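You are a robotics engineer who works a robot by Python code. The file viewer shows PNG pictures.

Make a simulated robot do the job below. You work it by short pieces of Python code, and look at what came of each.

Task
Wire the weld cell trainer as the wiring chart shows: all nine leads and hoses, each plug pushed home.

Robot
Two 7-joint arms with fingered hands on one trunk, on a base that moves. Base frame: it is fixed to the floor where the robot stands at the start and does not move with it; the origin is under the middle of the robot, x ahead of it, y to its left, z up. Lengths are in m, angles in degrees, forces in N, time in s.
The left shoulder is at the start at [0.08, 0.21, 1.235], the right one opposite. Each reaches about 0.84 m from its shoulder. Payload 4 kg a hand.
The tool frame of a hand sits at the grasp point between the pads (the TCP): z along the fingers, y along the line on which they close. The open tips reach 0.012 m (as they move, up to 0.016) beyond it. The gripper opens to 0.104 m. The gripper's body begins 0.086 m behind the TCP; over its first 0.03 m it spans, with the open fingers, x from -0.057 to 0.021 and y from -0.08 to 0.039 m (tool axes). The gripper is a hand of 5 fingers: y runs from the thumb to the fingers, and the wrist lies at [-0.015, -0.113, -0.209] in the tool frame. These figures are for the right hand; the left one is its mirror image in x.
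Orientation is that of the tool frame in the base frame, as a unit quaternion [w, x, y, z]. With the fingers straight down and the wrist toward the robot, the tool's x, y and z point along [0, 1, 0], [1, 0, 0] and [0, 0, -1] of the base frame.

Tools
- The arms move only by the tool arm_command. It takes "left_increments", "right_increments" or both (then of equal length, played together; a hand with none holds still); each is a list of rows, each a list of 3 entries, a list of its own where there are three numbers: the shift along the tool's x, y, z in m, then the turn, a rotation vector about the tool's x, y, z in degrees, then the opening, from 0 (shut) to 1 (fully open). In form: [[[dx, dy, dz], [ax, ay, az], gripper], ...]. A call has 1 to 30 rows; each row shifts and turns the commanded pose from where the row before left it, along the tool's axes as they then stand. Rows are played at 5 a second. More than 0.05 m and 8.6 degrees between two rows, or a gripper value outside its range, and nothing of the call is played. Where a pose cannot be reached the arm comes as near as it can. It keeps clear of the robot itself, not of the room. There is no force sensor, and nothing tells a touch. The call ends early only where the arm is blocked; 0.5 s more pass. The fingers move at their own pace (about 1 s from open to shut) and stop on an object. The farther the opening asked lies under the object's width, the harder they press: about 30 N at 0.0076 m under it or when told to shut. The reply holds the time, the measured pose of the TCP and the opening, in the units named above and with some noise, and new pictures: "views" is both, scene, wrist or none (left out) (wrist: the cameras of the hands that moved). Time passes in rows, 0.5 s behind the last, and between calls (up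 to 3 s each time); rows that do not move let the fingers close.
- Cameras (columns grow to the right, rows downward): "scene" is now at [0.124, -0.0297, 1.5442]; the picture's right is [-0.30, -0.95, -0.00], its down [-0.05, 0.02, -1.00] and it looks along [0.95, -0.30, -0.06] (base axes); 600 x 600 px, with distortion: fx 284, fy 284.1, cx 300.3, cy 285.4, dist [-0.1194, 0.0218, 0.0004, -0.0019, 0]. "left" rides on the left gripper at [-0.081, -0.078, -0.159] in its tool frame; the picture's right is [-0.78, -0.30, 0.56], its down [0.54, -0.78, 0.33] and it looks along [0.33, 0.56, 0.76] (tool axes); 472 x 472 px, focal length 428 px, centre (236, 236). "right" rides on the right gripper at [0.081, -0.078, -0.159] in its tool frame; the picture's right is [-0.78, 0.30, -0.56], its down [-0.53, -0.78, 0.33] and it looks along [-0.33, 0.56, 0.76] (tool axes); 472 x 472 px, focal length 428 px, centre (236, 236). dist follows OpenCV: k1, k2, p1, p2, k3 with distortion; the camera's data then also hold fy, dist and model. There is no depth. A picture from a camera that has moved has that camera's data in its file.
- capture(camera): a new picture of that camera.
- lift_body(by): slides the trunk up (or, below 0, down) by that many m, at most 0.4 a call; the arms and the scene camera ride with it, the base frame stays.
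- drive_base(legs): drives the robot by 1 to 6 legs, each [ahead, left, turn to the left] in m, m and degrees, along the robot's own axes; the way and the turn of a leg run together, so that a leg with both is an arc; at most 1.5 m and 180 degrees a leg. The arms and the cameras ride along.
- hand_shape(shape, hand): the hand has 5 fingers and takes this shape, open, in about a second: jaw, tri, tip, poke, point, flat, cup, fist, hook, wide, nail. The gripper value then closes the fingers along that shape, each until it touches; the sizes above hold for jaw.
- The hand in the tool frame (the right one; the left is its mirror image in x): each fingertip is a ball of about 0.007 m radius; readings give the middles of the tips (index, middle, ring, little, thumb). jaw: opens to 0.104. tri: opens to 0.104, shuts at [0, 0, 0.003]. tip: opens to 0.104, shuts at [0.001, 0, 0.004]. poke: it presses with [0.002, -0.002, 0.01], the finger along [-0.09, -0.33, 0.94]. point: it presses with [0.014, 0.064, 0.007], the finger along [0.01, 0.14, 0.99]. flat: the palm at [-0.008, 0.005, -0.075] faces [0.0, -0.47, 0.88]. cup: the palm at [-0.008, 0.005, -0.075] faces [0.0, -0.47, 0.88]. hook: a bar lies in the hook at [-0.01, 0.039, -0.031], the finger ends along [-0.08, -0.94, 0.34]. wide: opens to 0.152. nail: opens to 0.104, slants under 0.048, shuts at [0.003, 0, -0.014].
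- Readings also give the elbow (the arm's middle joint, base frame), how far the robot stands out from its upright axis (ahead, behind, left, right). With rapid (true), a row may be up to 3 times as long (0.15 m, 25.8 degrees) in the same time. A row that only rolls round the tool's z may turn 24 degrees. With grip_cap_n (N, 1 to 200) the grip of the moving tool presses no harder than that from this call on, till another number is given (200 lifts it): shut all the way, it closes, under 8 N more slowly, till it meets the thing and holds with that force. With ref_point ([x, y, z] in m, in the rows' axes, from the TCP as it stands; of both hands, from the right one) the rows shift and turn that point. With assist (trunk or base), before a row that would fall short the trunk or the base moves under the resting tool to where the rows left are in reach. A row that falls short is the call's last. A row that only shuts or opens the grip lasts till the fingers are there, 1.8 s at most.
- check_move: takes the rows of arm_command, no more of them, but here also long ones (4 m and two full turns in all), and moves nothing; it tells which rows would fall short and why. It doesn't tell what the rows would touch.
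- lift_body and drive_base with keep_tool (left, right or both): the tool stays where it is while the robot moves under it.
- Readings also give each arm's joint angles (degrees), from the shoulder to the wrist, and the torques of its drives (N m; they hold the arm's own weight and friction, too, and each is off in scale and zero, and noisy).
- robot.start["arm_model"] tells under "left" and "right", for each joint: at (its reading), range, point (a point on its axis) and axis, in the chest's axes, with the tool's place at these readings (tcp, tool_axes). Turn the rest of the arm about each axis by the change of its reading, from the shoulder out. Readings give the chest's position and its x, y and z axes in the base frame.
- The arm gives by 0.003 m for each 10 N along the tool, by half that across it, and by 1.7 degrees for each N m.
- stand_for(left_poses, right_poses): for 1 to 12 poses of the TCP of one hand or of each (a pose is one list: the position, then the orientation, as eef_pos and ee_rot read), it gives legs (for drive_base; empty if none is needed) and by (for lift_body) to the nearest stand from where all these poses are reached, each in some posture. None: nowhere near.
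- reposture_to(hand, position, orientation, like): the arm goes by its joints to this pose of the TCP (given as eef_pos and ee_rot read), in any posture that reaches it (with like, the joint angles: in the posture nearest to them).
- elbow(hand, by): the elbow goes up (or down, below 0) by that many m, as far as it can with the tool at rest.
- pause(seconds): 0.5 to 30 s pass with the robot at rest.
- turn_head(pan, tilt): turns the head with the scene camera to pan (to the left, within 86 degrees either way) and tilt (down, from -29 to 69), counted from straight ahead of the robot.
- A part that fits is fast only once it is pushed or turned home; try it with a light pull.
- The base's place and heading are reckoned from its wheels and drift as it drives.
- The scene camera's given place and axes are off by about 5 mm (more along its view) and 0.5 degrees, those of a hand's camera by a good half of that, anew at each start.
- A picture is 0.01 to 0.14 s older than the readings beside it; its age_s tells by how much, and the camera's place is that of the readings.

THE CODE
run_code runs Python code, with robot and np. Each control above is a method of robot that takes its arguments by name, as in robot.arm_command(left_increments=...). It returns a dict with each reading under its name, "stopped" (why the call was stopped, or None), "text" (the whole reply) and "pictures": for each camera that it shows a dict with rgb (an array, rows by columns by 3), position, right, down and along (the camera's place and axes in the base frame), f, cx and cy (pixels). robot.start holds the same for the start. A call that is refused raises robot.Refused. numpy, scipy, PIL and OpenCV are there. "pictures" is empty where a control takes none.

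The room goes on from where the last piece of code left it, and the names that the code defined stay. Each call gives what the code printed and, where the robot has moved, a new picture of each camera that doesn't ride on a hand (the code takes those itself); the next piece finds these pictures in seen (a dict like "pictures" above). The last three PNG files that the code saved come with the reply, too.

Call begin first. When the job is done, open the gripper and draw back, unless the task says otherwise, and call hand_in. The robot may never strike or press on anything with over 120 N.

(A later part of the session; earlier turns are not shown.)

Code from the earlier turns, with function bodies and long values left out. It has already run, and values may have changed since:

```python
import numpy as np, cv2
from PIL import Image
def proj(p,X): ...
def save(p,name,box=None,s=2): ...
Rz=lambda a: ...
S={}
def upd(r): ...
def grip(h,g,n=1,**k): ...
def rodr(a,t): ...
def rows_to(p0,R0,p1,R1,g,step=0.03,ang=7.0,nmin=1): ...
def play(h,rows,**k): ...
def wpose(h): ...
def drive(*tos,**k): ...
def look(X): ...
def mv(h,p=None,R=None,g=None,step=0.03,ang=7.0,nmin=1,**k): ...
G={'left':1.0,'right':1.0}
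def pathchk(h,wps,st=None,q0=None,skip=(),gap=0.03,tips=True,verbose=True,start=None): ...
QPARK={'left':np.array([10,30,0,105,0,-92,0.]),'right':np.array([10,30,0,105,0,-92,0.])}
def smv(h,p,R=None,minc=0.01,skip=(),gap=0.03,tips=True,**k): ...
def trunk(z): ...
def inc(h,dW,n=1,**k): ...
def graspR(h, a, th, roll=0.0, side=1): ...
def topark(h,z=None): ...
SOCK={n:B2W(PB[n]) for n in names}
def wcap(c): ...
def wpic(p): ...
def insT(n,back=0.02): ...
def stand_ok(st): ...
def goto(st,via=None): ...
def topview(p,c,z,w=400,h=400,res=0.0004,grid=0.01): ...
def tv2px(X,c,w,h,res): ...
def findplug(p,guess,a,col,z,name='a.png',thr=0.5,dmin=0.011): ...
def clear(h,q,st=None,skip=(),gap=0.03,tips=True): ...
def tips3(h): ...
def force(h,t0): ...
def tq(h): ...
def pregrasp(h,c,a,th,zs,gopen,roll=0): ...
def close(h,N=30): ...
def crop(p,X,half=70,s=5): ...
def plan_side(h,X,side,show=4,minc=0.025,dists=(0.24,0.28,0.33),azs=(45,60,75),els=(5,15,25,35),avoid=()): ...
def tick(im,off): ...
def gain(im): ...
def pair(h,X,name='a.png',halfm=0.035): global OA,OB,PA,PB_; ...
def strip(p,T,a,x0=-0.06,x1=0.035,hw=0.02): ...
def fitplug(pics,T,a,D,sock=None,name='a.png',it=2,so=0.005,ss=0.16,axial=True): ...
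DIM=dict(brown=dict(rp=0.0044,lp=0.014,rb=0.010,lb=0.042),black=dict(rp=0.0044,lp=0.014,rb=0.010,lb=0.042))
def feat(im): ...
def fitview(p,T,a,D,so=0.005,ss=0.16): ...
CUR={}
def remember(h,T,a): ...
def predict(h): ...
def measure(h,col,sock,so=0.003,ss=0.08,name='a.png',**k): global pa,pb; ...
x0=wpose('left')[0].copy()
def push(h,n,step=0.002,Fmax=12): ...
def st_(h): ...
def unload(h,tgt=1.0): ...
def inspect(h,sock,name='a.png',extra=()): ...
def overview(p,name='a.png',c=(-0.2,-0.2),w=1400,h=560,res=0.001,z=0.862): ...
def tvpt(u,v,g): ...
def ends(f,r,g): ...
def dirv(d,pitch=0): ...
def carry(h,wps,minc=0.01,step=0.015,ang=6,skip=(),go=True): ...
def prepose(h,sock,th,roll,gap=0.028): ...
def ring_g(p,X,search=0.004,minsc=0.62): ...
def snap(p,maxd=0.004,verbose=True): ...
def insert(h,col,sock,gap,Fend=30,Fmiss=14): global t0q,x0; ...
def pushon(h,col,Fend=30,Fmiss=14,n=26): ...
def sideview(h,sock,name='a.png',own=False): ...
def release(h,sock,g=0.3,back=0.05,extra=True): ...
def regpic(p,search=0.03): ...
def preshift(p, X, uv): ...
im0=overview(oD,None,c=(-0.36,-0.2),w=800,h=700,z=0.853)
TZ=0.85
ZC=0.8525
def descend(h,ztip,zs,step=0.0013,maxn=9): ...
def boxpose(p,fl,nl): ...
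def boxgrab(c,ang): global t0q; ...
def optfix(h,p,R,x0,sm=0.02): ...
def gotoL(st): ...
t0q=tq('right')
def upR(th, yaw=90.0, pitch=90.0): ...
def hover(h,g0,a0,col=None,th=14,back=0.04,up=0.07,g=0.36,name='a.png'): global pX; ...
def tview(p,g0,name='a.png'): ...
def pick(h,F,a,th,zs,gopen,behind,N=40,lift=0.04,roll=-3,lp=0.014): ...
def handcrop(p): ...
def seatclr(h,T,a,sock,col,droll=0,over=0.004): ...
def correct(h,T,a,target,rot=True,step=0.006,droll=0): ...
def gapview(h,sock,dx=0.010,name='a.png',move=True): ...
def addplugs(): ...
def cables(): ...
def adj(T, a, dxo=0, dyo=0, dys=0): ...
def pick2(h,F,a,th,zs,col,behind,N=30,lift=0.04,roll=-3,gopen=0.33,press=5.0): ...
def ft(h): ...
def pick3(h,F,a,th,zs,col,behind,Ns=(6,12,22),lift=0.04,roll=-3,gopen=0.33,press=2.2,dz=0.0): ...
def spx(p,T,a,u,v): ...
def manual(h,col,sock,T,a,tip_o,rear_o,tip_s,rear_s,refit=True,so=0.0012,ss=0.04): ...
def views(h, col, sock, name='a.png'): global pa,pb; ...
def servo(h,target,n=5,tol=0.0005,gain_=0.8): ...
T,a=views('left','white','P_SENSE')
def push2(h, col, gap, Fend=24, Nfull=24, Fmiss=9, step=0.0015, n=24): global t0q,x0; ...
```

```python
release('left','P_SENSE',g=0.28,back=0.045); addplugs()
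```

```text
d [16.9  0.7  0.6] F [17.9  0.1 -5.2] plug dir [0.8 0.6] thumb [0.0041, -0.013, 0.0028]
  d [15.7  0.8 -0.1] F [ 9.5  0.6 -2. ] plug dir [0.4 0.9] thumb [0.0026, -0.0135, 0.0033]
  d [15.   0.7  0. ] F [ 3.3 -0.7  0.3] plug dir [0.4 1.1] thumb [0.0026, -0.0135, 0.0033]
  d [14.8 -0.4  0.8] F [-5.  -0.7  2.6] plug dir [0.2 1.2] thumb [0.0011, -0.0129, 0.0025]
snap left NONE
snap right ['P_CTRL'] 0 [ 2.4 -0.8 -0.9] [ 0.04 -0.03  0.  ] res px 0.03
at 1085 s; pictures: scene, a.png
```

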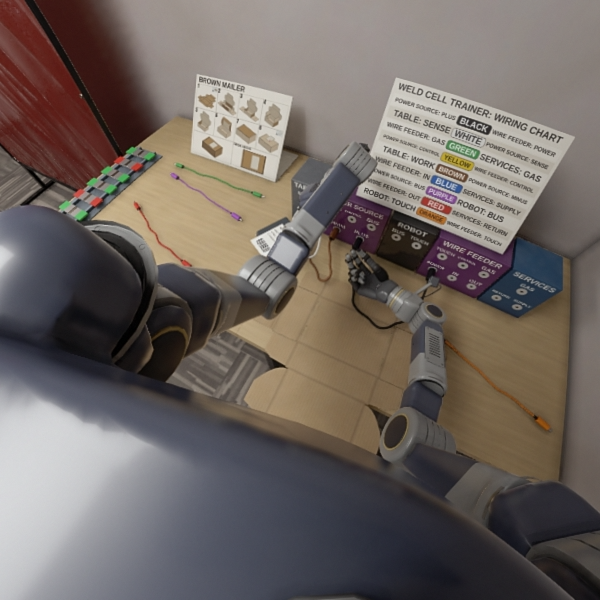

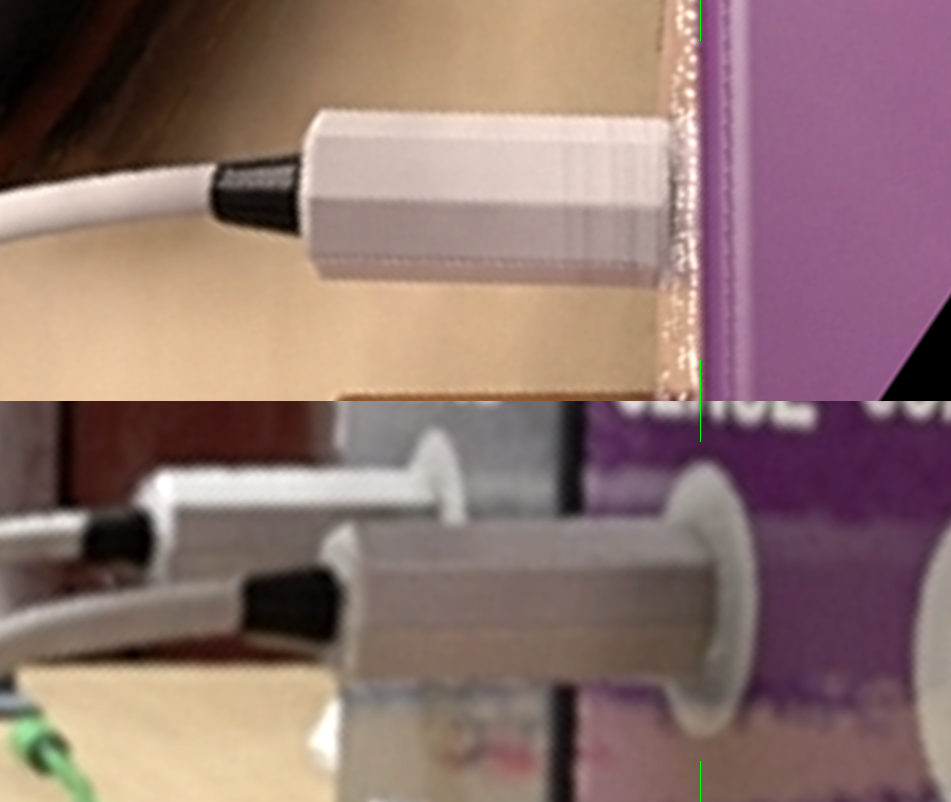

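```python
inc('left',[-0.04,0,0.05],3); inc('right',[-0.04,-0.03,0.06],3); topark('right'); topark('left')
def upH(h,th,yaw,pitch):
    a=dirv(yaw); return rodr(np.cross(a,[0,0,1.]),np.radians(pitch))@graspR(h,a,th)
g0=np.array([-0.063,0.275,TZ+0.0085]); a0=dirv(-102)
LW=[(g0,upH('left',0,-102,0)),((-0.065,0.29,0.98),upH('left',0,-100,30)),((-0.08,0.30,1.12),upH('left',0,-95,60)),((-0.13,0.29,1.29),upH('left',0,-85,85)),
    ((-0.29,0.17,1.29),upH('left',0,-80,85)),((-0.31,0.02,1.28),upH('left',0,-80,85)),((-0.31,0.0,1.22),upH('left',0,-85,80)),((-0.31,-0.08,1.12),upH('left',0,-90,60)),((-0.31,-0.2,1.0),upH('left',0,-90,35)),((-0.31,-0.32,0.87),upH('left',0,-90,0))]
for st in ([-0.68,-0.15,0,1.33],[-0.72,-0.15,0,1.28],[-0.75,-0.1,0,1.25],[-0.72,-0.25,0,1.28]):
    print(st); 
    for n in (1,4,6,8,10): pathchk('left',LW[:n],st=st,q0=QPARK['left'],skip=('table','card'))
```

```text
path right err 0.0 clear (0.122, 'trainer', 6) margin 7 q [  9.  30.   1. 105.  -0. -92.  -1.]
path left err 0.0 clear (0.089, 'pl_P_SENSE', 0) margin 5 q [ 21.  31. -14. 105.   5. -92.   6.]
left [10.5, 29.9, -0.3, 105.7, 0.2, -92.3, -0.1] [-0.1129 -0.0022  1.1424]
[-0.68, -0.15, 0, 1.33]
path left err 0.0001 clear (0.071, 'blk', 2) margin 26 q [ 29.  45.   5.  34.  27. -55. -57.]
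path left err 0.017 clear (0.071, 'blk', 2) margin 1 q [  40.   69.   35.   41.   57. -112.   10.]
path left err 0.017 clear (0.071, 'blk', 2) margin 1 q [ 27.  12.  21. 132.  86. -97.  50.]
path left err 0.017 clear (0.071, 'blk', 2) margin 1 q [ 11.  -8.   5. 130.  57. -83.  20.]
path left err 0.017 clear (0.071, 'blk', 2) margin 1 q [-38.  28. -42.  68. -17. -82.  79.]
[-0.72, -0.15, 0, 1.28]
path left err 0.0001 clear (0.053, 'blk', 0) margin 26 q [ 28.  54.   5.  28.  25. -56. -52.]
path left err 0.0332 clear (0.053, 'blk', 0) margin 1 q [  41.   80.   34.   28.   55. -105.    9.]
path left err 0.0332 clear (0.053, 'blk', 0) margin 1 q [  18.   30.   25.  127.   76. -101.   59.]
path left err 0.0332 clear (0.053, 'blk', 0) margin 1 q [  3.   9.  11. 127.  53. -91.  32.]
path left err 0.0332 clear (0.053, 'blk', 0) margin 1 q [-43.  31. -26.  70. -21. -84.  67.]
[-0.75, -0.1, 0, 1.25]
path left err 0.0001 clear (0.064, 'blk', 0) margin 26 q [ 22.  56.   3.  31.  22. -57. -43.]
path left err 0.0231 clear (0.064, 'blk', 0) margin 1 q [  33.   80.   34.   36.   54. -102.   16.]
path left err 0.0231 clear (0.064, 'blk', 0) margin 1 q [  -0.   39.   28.  127.   60. -101.   63.]
path left err 0.0231 clear (0.064, 'blk', 0) margin 1 q [-13.  20.  15. 124.  42. -91.  40.]
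path left err 0.0231 clear (0.064, 'blk', 0) margin 1 q [-51.  43. -16.  57. -22. -82.  65.]
[-0.72, -0.25, 0, 1.28]
path left err 0.021 clear (0.02, 'blk', 2) margin 1 q [ 37.  68.   8.   3.  28. -49. -68.]
path left err 0.0907 clear (0.02, 'blk', 2) margin 1 q [ 54.  90.  33.   3.  53. -99.  -1.]
path left err 0.0907 clear (0.02, 'blk', 2) margin 1 q [  40.   36.   17.  111.   88. -106.   53.]
path left err 0.0907 clear (0.02, 'blk', 2) margin 1 q [  30.   16.    5.  119.   68. -104.   24.]
path left err 0.0907 clear (0.02, 'blk', 2) margin 1 q [-19.  17. -39.  90. -20. -84.  58.]
at 1096 s; pictures: scene
```

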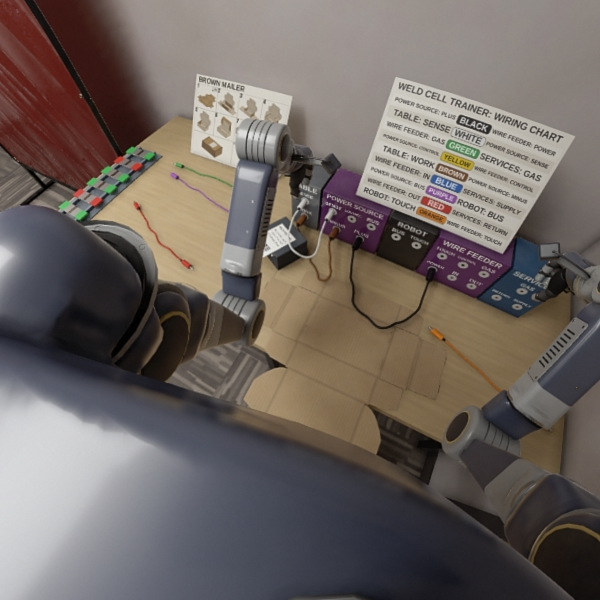

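```python
LW=[(g0,upH('left',0,-102,0)),((-0.09,0.275,0.98),upH('left',0,-98,28)),((-0.12,0.26,1.12),upH('left',0,-90,55)),((-0.16,0.23,1.29),upH('left',0,-75,82)),
    ((-0.28,0.15,1.29),upH('left',0,-75,82)),((-0.30,0.02,1.28),upH('left',0,-75,82)),((-0.30,0.0,1.22),upH('left',0,-80,80)),((-0.30,-0.08,1.12),upH('left',0,-90,60)),((-0.30,-0.2,1.0),upH('left',0,-90,35)),((-0.30,-0.32,0.87),upH('left',0,-90,0))]
for st in ([-0.68,-0.1,0,1.30],[-0.70,-0.08,0,1.28]):
    print(st); 
    for n in (1,4,6,8,10): pathchk('left',LW[:n],st=st,q0=QPARK['left'],skip=('table','card'))
```

```text
[-0.68, -0.1, 0, 1.3]
path left err 0.0001 clear (0.084, 'blk', 2) margin 26 q [ 24.  39.   3.  50.  23. -61. -46.]
path left err 0.0001 clear (0.084, 'blk', 2) margin 4 q [  21.   54.   39.   88.   58. -111.   33.]
path left err 0.0001 clear (0.084, 'blk', 2) margin 1 q [  5.  19.  30. 142.  66. -97.  62.]
path left err 0.0001 clear (0.084, 'blk', 2) margin 1 q [-14.  -2.  14. 133.  45. -78.  35.]
path left err 0.0001 clear (0.084, 'blk', 2) margin 1 q [-56.  36. -19.  59. -24. -82.  74.]
[-0.7, -0.08, 0, 1.28]
path left err 0.0001 clear (0.088, 'blk', 0) margin 26 q [ 22.  41.   2.  49.  22. -61. -41.]
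path left err 0.0001 clear (0.088, 'blk', 0) margin 6 q [  18.   56.   38.   88.   55. -108.   35.]
path left err 0.0001 clear (0.088, 'blk', 0) margin 1 q [ -4.  28.  28. 140.  55. -99.  65.]
path left err 0.0001 clear (0.088, 'blk', 0) margin 1 q [-21.   7.  16. 130.  39. -82.  41.]
path left err 0.0001 clear (0.088, 'blk', 0) margin 1 q [-58.  41. -13.  53. -26. -80.  71.]
at 1096 s; pictures: none, as the robot has not moved
```

```python
trunk(1.36); drive([-0.715,-0.27,0]); p=goto([-0.715,-0.08,0,1.29])
upd(robot.hand_shape(shape='tip',hand='left'))
hover('left',g0,a0,th=3,g=0.33); print(S['left_fingertips'])
```

```text
base [-0.7155 -0.27   -0.0837]
base [-0.7142 -0.0843  0.7163]
reloc n 4 d [-0.9  1.1 -0. ] yaw 0.04 rms px 0.03
base [-0.7132 -0.085   0.6796] 0.09
path left err 0.0001 clear (0.067, 'table', 1) margin 26 q [ 24.  55.   4.  39.  23. -67. -43.]
[[0.0001, 0.0245, 0.0039], [0.0093, -0.004, -0.0469], [0.0255, -0.0084, -0.0555], [0.0364, -0.0089, -0.0622], [0.0004, -0.0241, 0.0031]]
at 1107 s; pictures: scene, a.png
```

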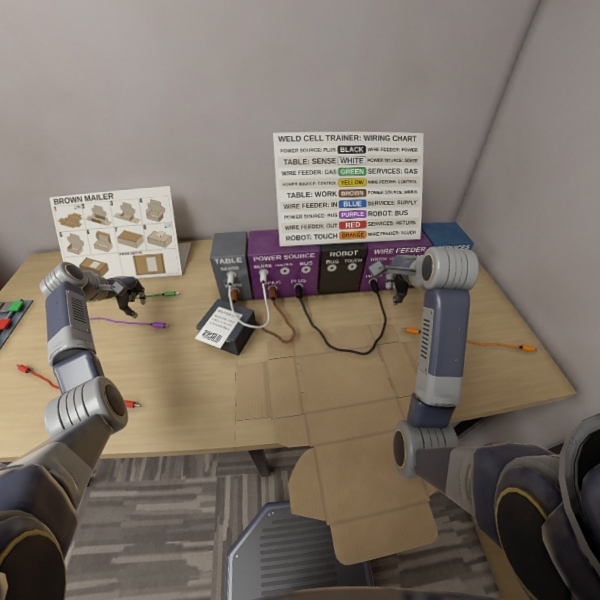

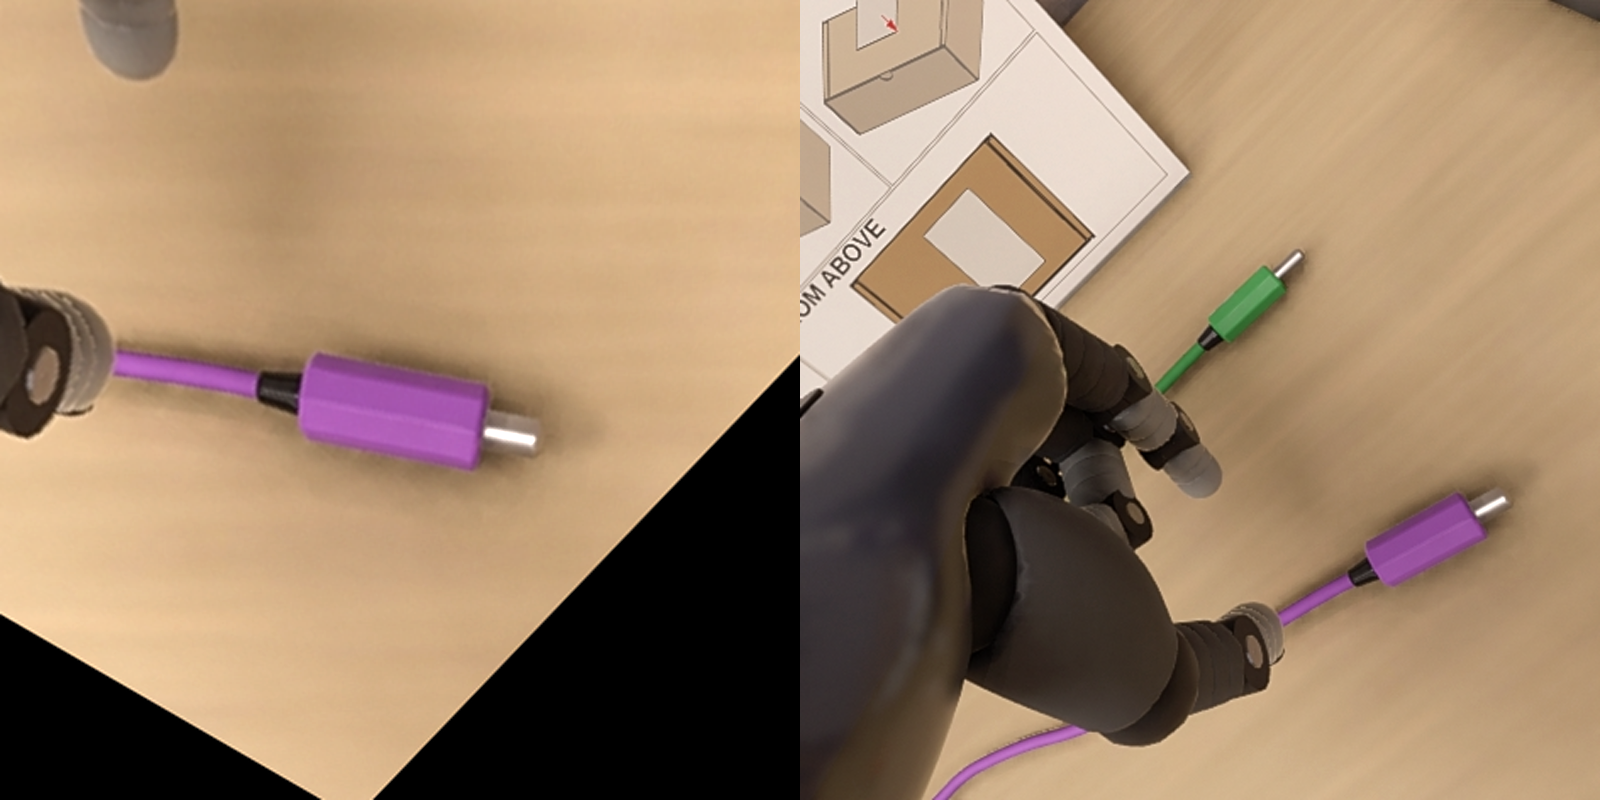

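```python
DIM['purple']=dict(rp=0.0038,lp=0.011,rb=0.009,lb=0.036)
F_,a_=ends((484,427),(306,396),g0)
pick3('left',F_,a_,3,TZ,'purple',0.019,Ns=(6,11),press=1.8,roll=-1)
```

```text
front [-0.0685  0.2581  0.8585] len 0.0361 dir -99.9
path left err 0.0 clear (0.134, 'blk', 8) margin 41 q [ 21.  46.   4.  48.  22. -64. -38.]
0.8601|-1.3 0.8603|-1.4 0.8593|-0.8 0.8582|-1.3 0.8581|-4.2 tips [0.8581 0.9093 0.8596]
6 0.0088 [[-1.2, 9.7, 4.1], [9.0, -2.8, -55.2], [-0.2, -14.6, 3.4]] [0.8587 0.9172 0.859 ] [ 2.7  0.2 -3.3]
11 0.0078 [[-1.4, 9.6, 5.3], [9.0, -1.8, -58.7], [-0.2, -14.6, 3.4]] [0.8575 0.9206 0.8588] [ 1.6 -0.8 -2.7]
lifted 0.0079 [[-0.8, 10.9, 4.8], [9.0, -1.8, -58.7], [0.6, -14.4, 2.9]]
at 1118 s; pictures: scene, a.png
```

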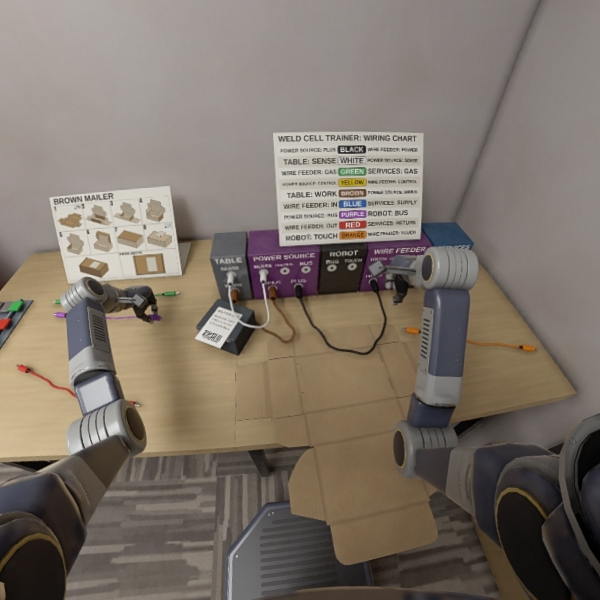

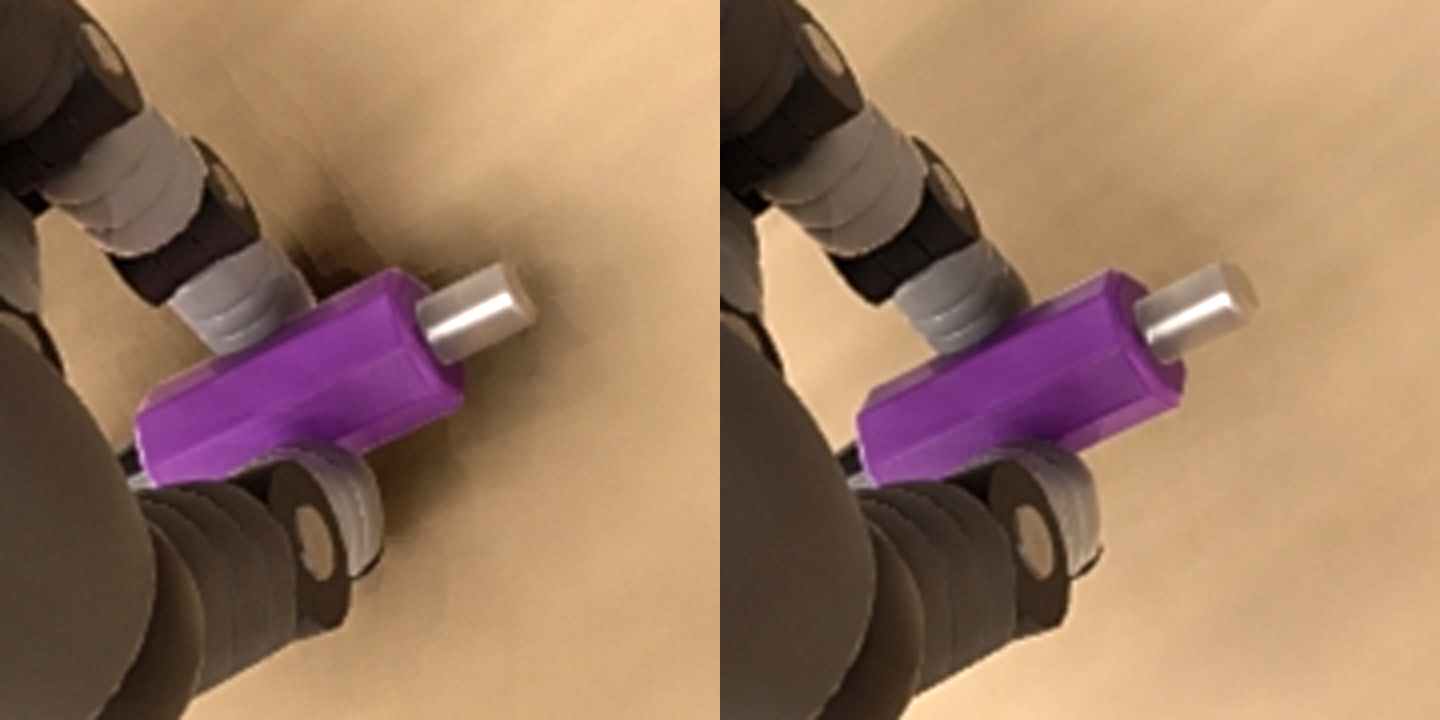

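```python
carry('left',LW[1:4],step=0.02,ang=6,skip=('table','card'))
p=wcap('scene'); save(p,'a.png',(0,100,400,500),2); Image.fromarray(handcrop(wcap('left'))).save('b.png'); print(ft('left'))
```

```text
path left err 0.0 clear (0.138, 'blk', 0) margin 8 q [  16.   57.   38.   85.   53. -106.   32.]
end err [-0.9 -2.6 -0.2] 0.5 width 0.0073 [17.9, 55.0, 34.7, 86.2, 56.2, -104.0, 34.2]
[[-0.8, 10.9, 4.8], [9.0, -1.8, -58.7], [-1.5, -14.0, 3.0]]
at 1125 s; pictures: scene, a.png, b.png
```

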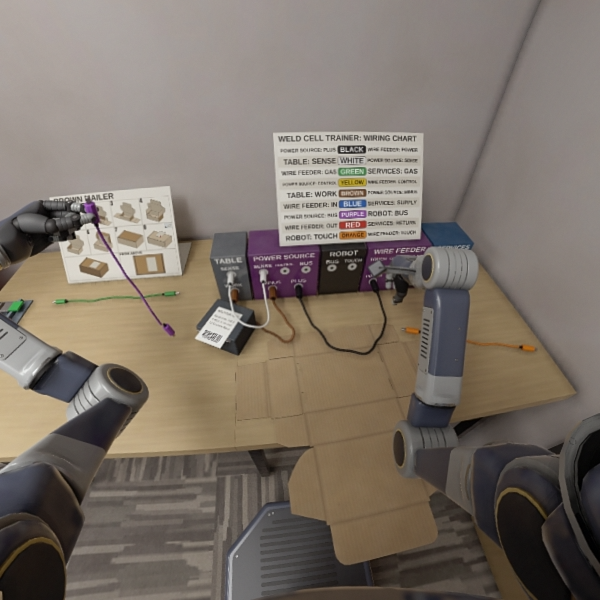

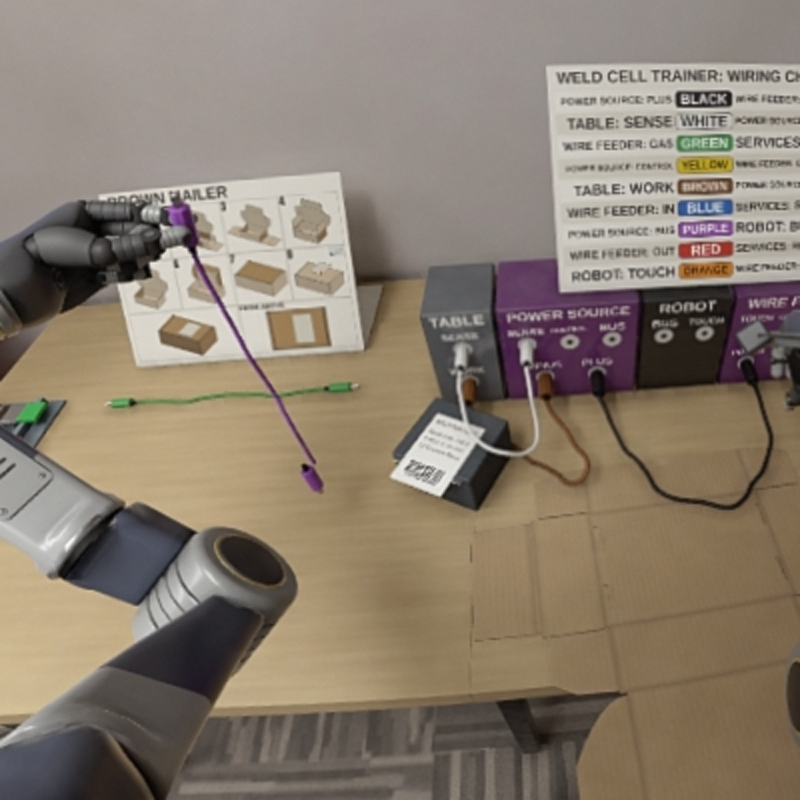

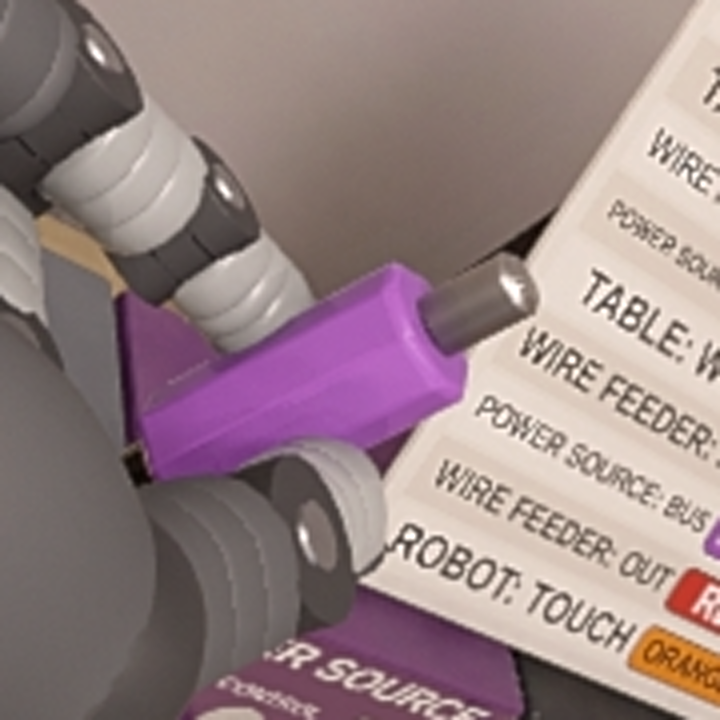

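```python
LW2=[((-0.27,0.16,1.30),upH('left',0,-75,82)),((-0.29,0.0,1.29),upH('left',0,-75,82))]
carry('left',LW2,step=0.012,ang=6,skip=('table','card')); upd(robot.pause(seconds=0.5))
LW3=[((-0.29,-0.01,1.22),upH('left',0,-80,80)),((-0.29,-0.09,1.12),upH('left',0,-90,60)),((-0.29,-0.2,1.0),upH('left',0,-90,35)),((-0.29,-0.31,0.90),upH('left',0,-90,5))]
carry('left',LW3,step=0.015,ang=6,skip=('table','card'))
p=look([-0.25,-0.1,0.86]); save(p,'a.png'); Image.fromarray(handcrop(wcap('left'))).save('b.png'); print(ft('left'))
```

```text
path left err 0.0001 clear (0.229, 'label', 46) margin 1 q [-14.  30.  29. 136.  46. -96.  63.]
end err [ 0.2 -0.4  0.6] 0.3 width 0.0073 [7.2, 27.0, 6.9, 136.0, 50.7, -87.8, 69.7]
path left err 0.0001 clear (-0.037, 'other', 24) margin 12 q [-45.  42. -30.  59. -14. -80.  73.]
Traceback (most recent call last):
  File "code188", line 4, in <module>
    carry('left',LW3,step=0.015,ang=6,skip=('table','card'))
    ~~~~~^^^^^^^^^^^^^^^^^^^^^^^^^^^^^^^^^^^^^^^^^^^^^^^^^^^
  File "code86", line 4, in carry
    if e>0.002 or w[0]<minc: raise RuntimeError('path not ok')
                             ^^^^^^^^^^^^^^^^^^^^^^^^^^^^^^^^^
RuntimeError: path not ok
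at 1135 s; pictures: scene
```

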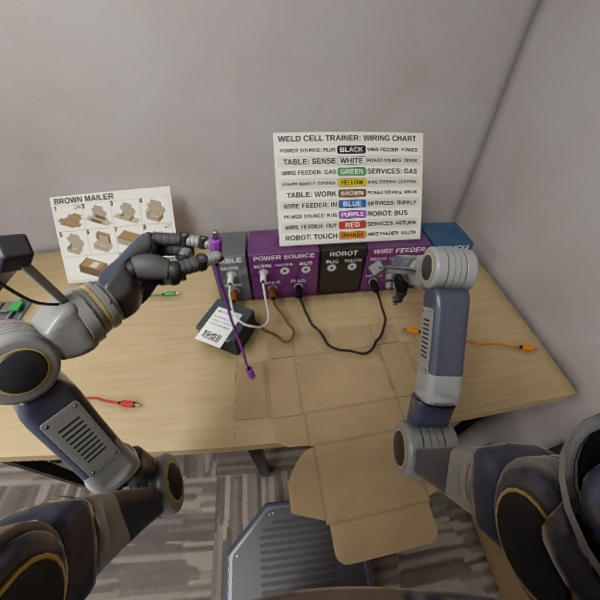

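```python
pr,Rr=wpose('right'); smv('right',[-0.33,-0.66,1.12],Rz(np.radians(-42))@Rr,minc=0.05); print(S['right_joint angles'])
carry('left',LW3,step=0.015,ang=6,skip=('table','card'))
p=look([-0.25,-0.1,0.86]); save(p,'a.png'); Image.fromarray(handcrop(wcap('left'))).save('b.png'); print(ft('left'))
```

```text
path right err 0.0 clear (0.107, 'card', 46) margin 12 q [  39.   45.   18.  103.   -9. -102.  -10.]
[39.1, 44.8, 17.8, 103.5, -9.3, -103.0, -10.3]
path left err 0.0001 clear (0.028, 'other', 21) margin 12 q [-45.  41. -30.  60. -14. -80.  73.]
end err [ 2.2 -0.9  0.9] 0.3 width 0.0073 [-45.4, 41.2, -28.8, 60.2, -14.9, -80.1, 72.7]
[[-0.8, 10.9, 4.8], [9.0, -1.8, -58.7], [-1.5, -14.0, 3.0]]
at 1151 s; pictures: scene, a.png, b.png
```

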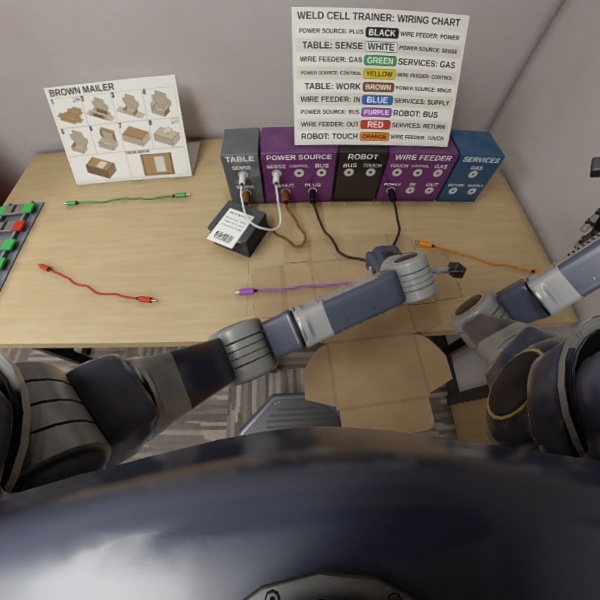

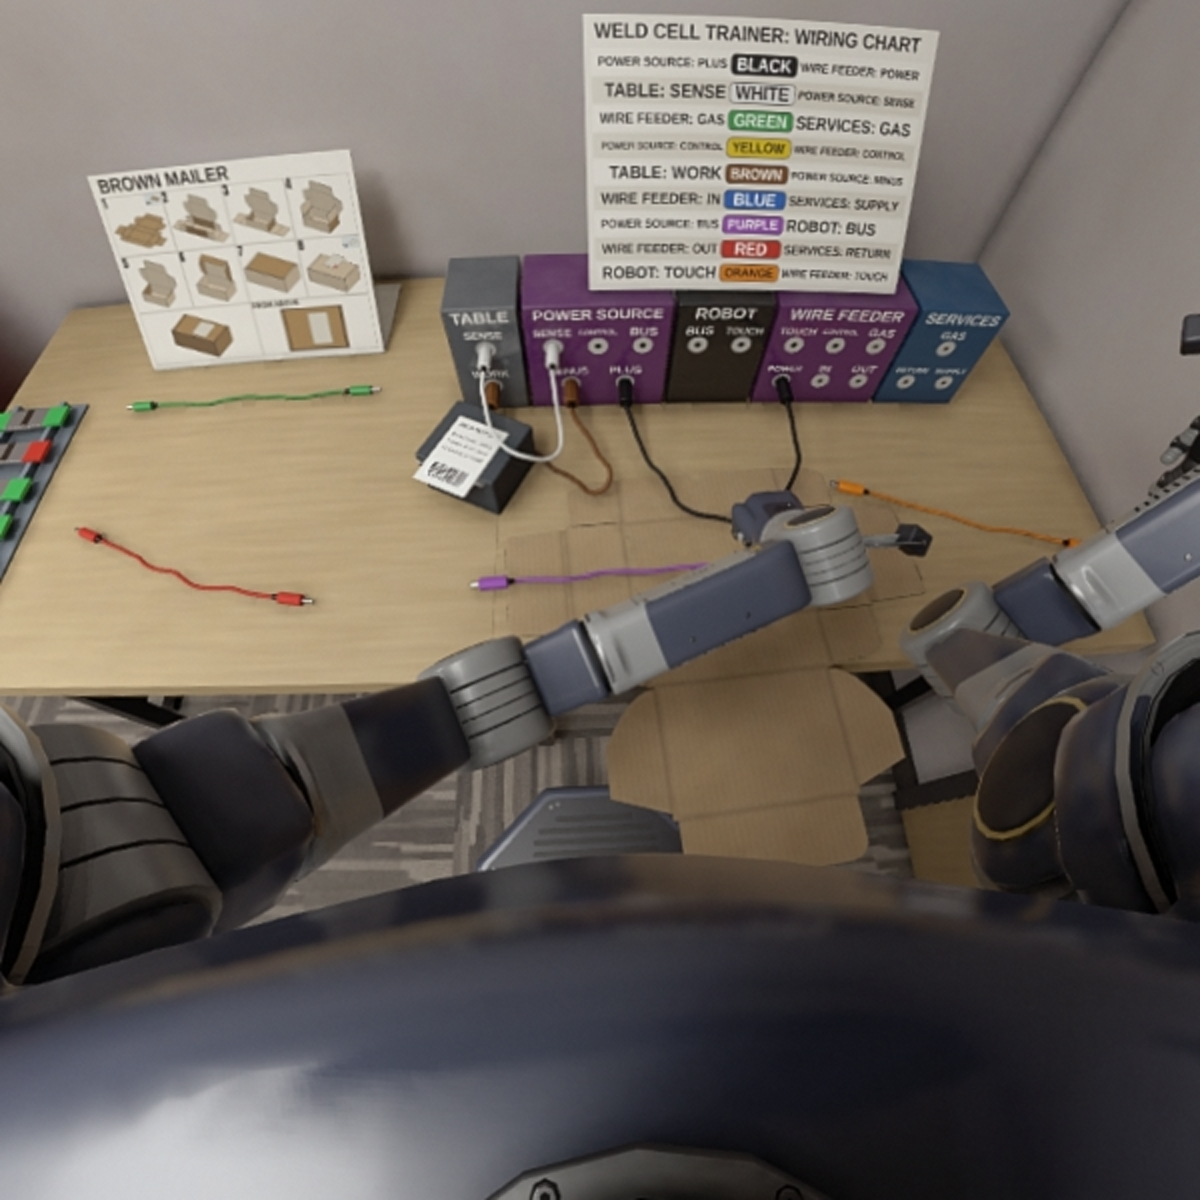

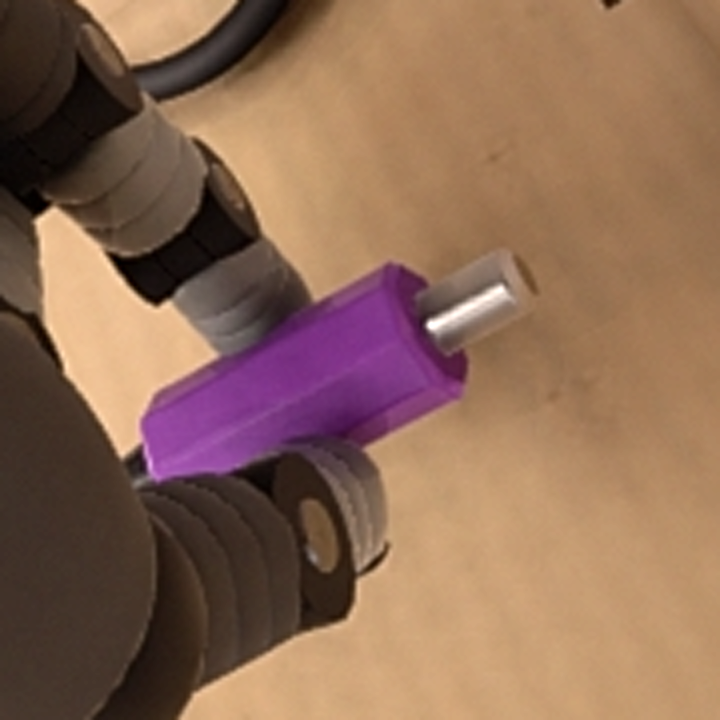

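```python
def putdown(h,zs,g=0.3,R=None):
    p,R0=wpose(h); R=R0 if R is None else R; z=tips3(h)[[0,2],2].min() 
    mv(h,p+[0,0,zs+0.0105-z],R,step=0.01); G[h]=g; grip(h,g); inc(h,[0,0,0.06],4)
carry('left',[((-0.285,-0.33,0.88),upH('left',3,-85,0))],step=0.012,skip=('table','card'))
putdown('left',ZC); inc('left',[0,0.1,0.08],4); topark('left'); topark('right')
trunk(1.35); drive([-0.715,-0.46,0]); p=goto([-0.655,-0.46,0,1.35]); p=look([-0.2,-0.3,0.86]); overview(p,c=(-0.2,-0.3),w=1200,h=700,res=0.0008)
```

```text
path left err 0.0001 clear (0.019, 'other', 24) margin 36 q [-51.  48. -28.  45. -15. -78.  80.]
end err [-0.2  1.1 -1. ] 0.1 width 0.0073 [-51.0, 47.4, -28.0, 45.6, -15.5, -78.3, 80.2]
path left err 0.0 clear (0.1, 'blk', 1) margin 12 q [ 17.  30.  -9. 105.   3. -92.   3.]
path right err 0.0 clear (0.109, 'card', 46) margin 12 q [  8.  30.   3. 105.  -1. -92.  -1.]
base [-0.7206 -0.4548  0.0796]
base [-0.6501 -0.4623  0.2796]
reloc n 11 d [3.3 2.9 0.3] yaw 0.2 rms px 0.07
base [-0.6537 -0.4628  0.0751] 0.054
at 1172 s; pictures: scene, a.png
```

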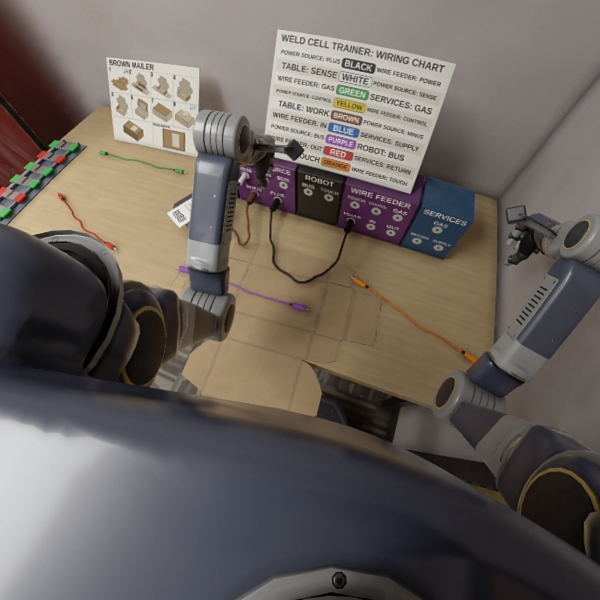

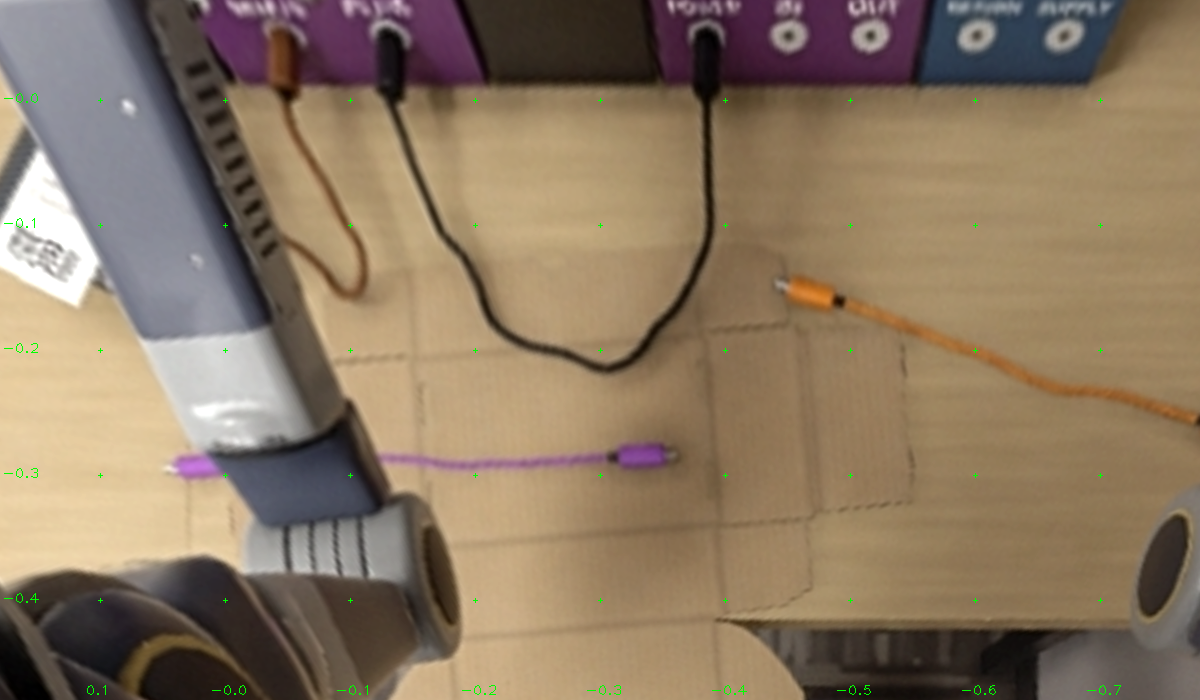

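```python
p=look([-0.35,-0.25,0.86]); im1=overview(p,None,c=(-0.36,-0.2),w=800,h=700,z=0.853); print(im0.shape)
Image.fromarray(np.hstack([im0,im1])).save('a.png')
```

```text
(700, 800, 3)
at 1173 s; pictures: scene, a.png
```

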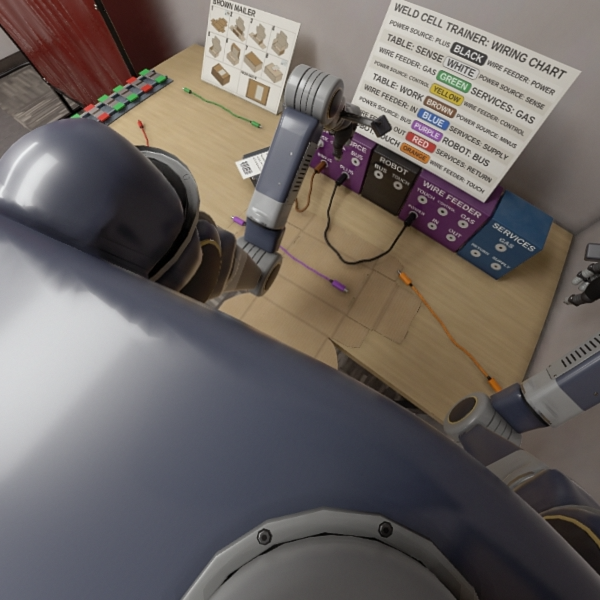

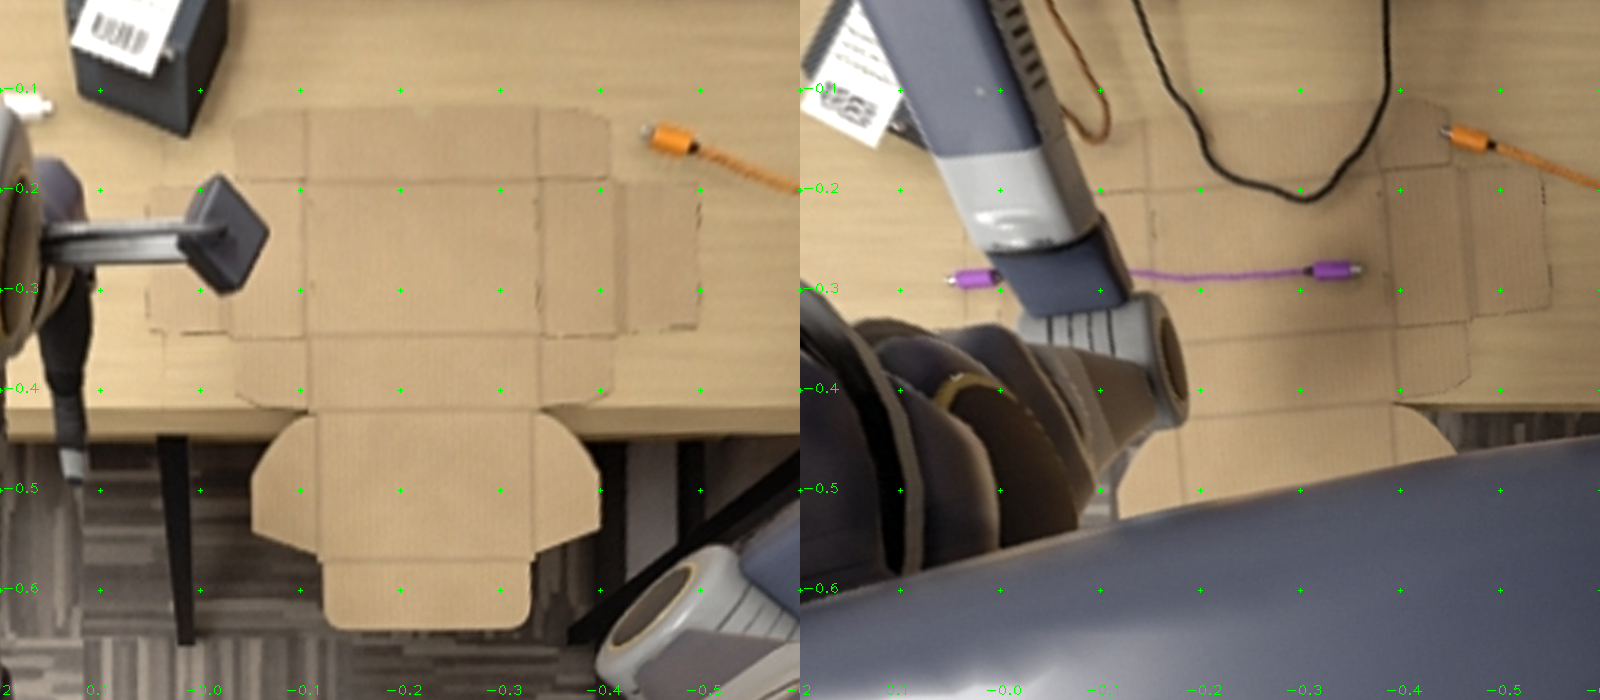

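```python
def slidecard(h,H,H2_,dyaw,yaw0,g=0.95,press=4.0):
    R=graspR(h,dirv(yaw0),0,0); smv(h,[H[0],H[1],0.90],R,g=g,skip=('card',),gap=0.1); upd(robot.pause(seconds=0.5))
    z=tips3(h)[[0,2],2]; print('tips',tips3(h)[[0,2]]); inc(h,[0,0,ZC+0.0125-z.min()],4); t0=tq(h); log=[]
    for i in range(12):
        inc(h,[0,0,-0.001]); F=force(h,t0); log.append(f'{tips3(h)[[0,2],2].round(4)}|{F[2]:.1f}')
        if F[2]<-press: break
    print(' '.join(log)); p,R=wpose(h); d=np.r_[np.array(H2_)-np.array(H),0]; n=12
    rows=rows_to(p,R,p+d,Rz(np.radians(dyaw))@R,G[h],0.005,1.0); play(h,rows); print('F',force(h,t0).round(1)); inc(h,[0,0,0.06],4)
slidecard('left',(-0.32,-0.22),(-0.3132,-0.1676),-4.6,-90)
G['left']=0.3; topark('left'); drive([-0.715,-0.46,0]); goto([-0.76,-0.2,0]); p=look([-0.30,-0.2,0.86]); im1=overview(p,None,c=(-0.36,-0.2),w=800,h=700,z=0.853)
Image.fromarray(np.hstack([im0,im1])).save('a.png')
```

```text
path left err 0.0 clear (0.039, 'table', 1) margin 24 q [ 23. -27.  -3. 116.  13. -55. -24.]
tips [[-0.2644 -0.2198  0.8966]
 [-0.3772 -0.2186  0.8963]]
[0.865  0.8649]|-2.4 [0.865  0.8649]|-0.6 [0.8629 0.8628]|-1.4 [0.8617 0.8614]|-1.5 [0.86   0.8605]|-0.6 [0.86   0.8604]|-2.1 [0.858  0.8584]|-4.3
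F [ 0.8  1.8 -4.9]
path left err 0.0 clear (0.072, 'table', 1) margin 23 q [  9.  30.   2. 105.  -1. -92.  -1.]
base [-0.7151 -0.4581 -0.5249]
base [-0.7601 -0.2023 -0.1249]
reloc n 8 d [-0.  -1.2 -0.1] yaw -0.09 rms px 0.1
base [-0.7603 -0.2024 -0.03  ] 0.16
at 1194 s; pictures: scene, a.png
```

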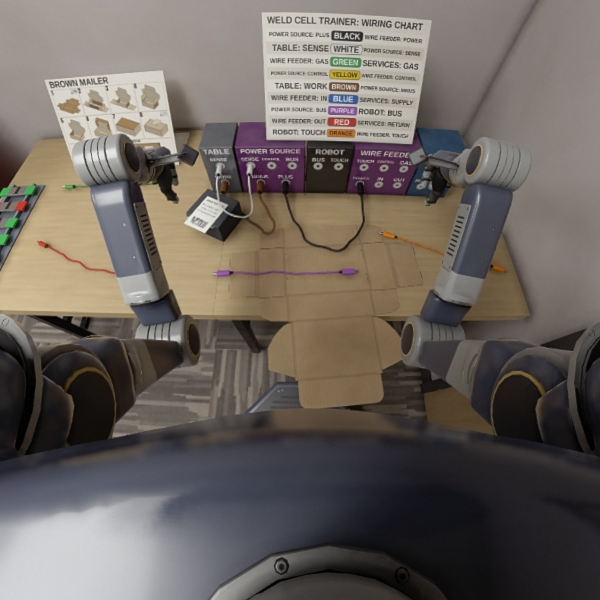

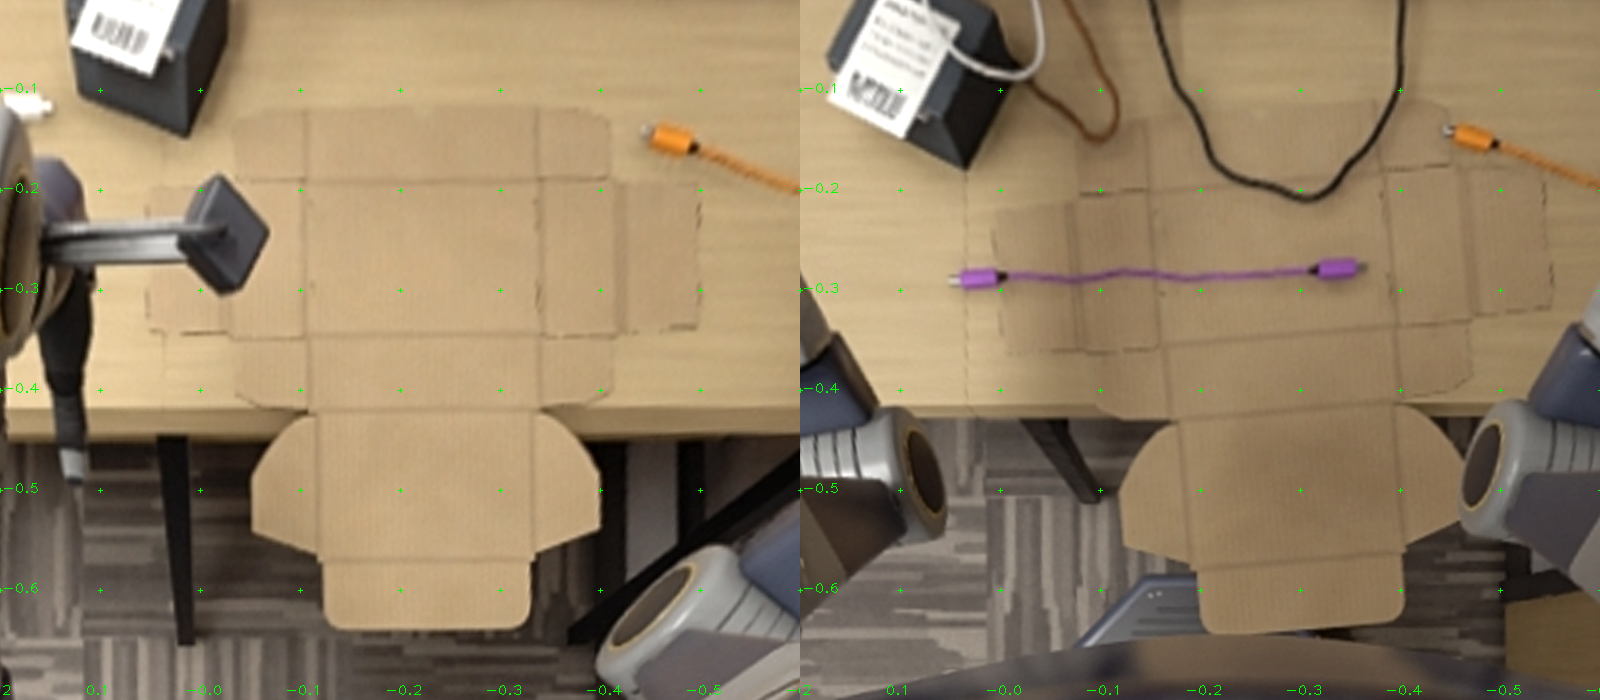

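```python
upd(robot.hand_shape(shape='poke',hand='right')); print(S['right_fingertips'])
def itip(h):
    p,R=wpose(h); return p+R@np.array(S[h+'_fingertips'][0])
def edgepush(h,P0,d,yaw0,press=1.5):
    R=graspR(h,dirv(yaw0),0,0); off=R@np.array(S[h+'_fingertips'][0])
    smv(h,np.array([P0[0],P0[1],0.89])-off,R,skip=('card',)); inc(h,[0,0,TZ+0.012-itip(h)[2]],4); t0=tq(h); log=[]
    for i in range(10):
        inc(h,[0,0,-0.001]); F=force(h,t0); log.append(f'{itip(h)[2]:.4f}|{F[2]:.1f}')
        if F[2]<-press-1.5 or (F[2]<-press and itip(h)[2]<TZ+0.0085): break
    print(' '.join(log)); inc(h,[d[0],d[1],0],max(2,int(np.linalg.norm(d)/0.004))); print('F',force(h,t0).round(1),itip(h))
    inc(h,np.r_[-0.005*np.array(d)/np.linalg.norm(d),0.05],4)
edgepush('right',(-0.357,-0.492),(0,0.045),90)
pX=wcap('right'); save(pX,'b.png'); topark('right')
p=wcap('scene'); im1=overview(p,None,c=(-0.36,-0.2),w=800,h=700,z=0.853); Image.fromarray(np.hstack([im0,im1])).save('a.png')
```

```text
[[0.001, 0.0031, 0.004], [-0.0091, -0.0043, -0.0414], [-0.0252, -0.0067, -0.053], [-0.0381, -0.0089, -0.0572], [0.011, -0.0002, -0.039]]
path right err 0.0 clear (0.032, 'table', 1) margin 24 q [ 16.  -9.   8. 104.  17. -61. -27.]
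0.8612|-1.7 0.8607|-1.8 0.8596|-1.0 0.8592|-1.4 0.8576|-1.2 0.8571|-3.4
F [ 2.2  2.4 -7. ] [-0.3594 -0.4466  0.8579]
path right err 0.0 clear (0.062, 'table', 1) margin 23 q [ 10.  30.   0. 105.  -0. -92.  -0.]
at 1208 s; pictures: scene, b.png, a.png
```

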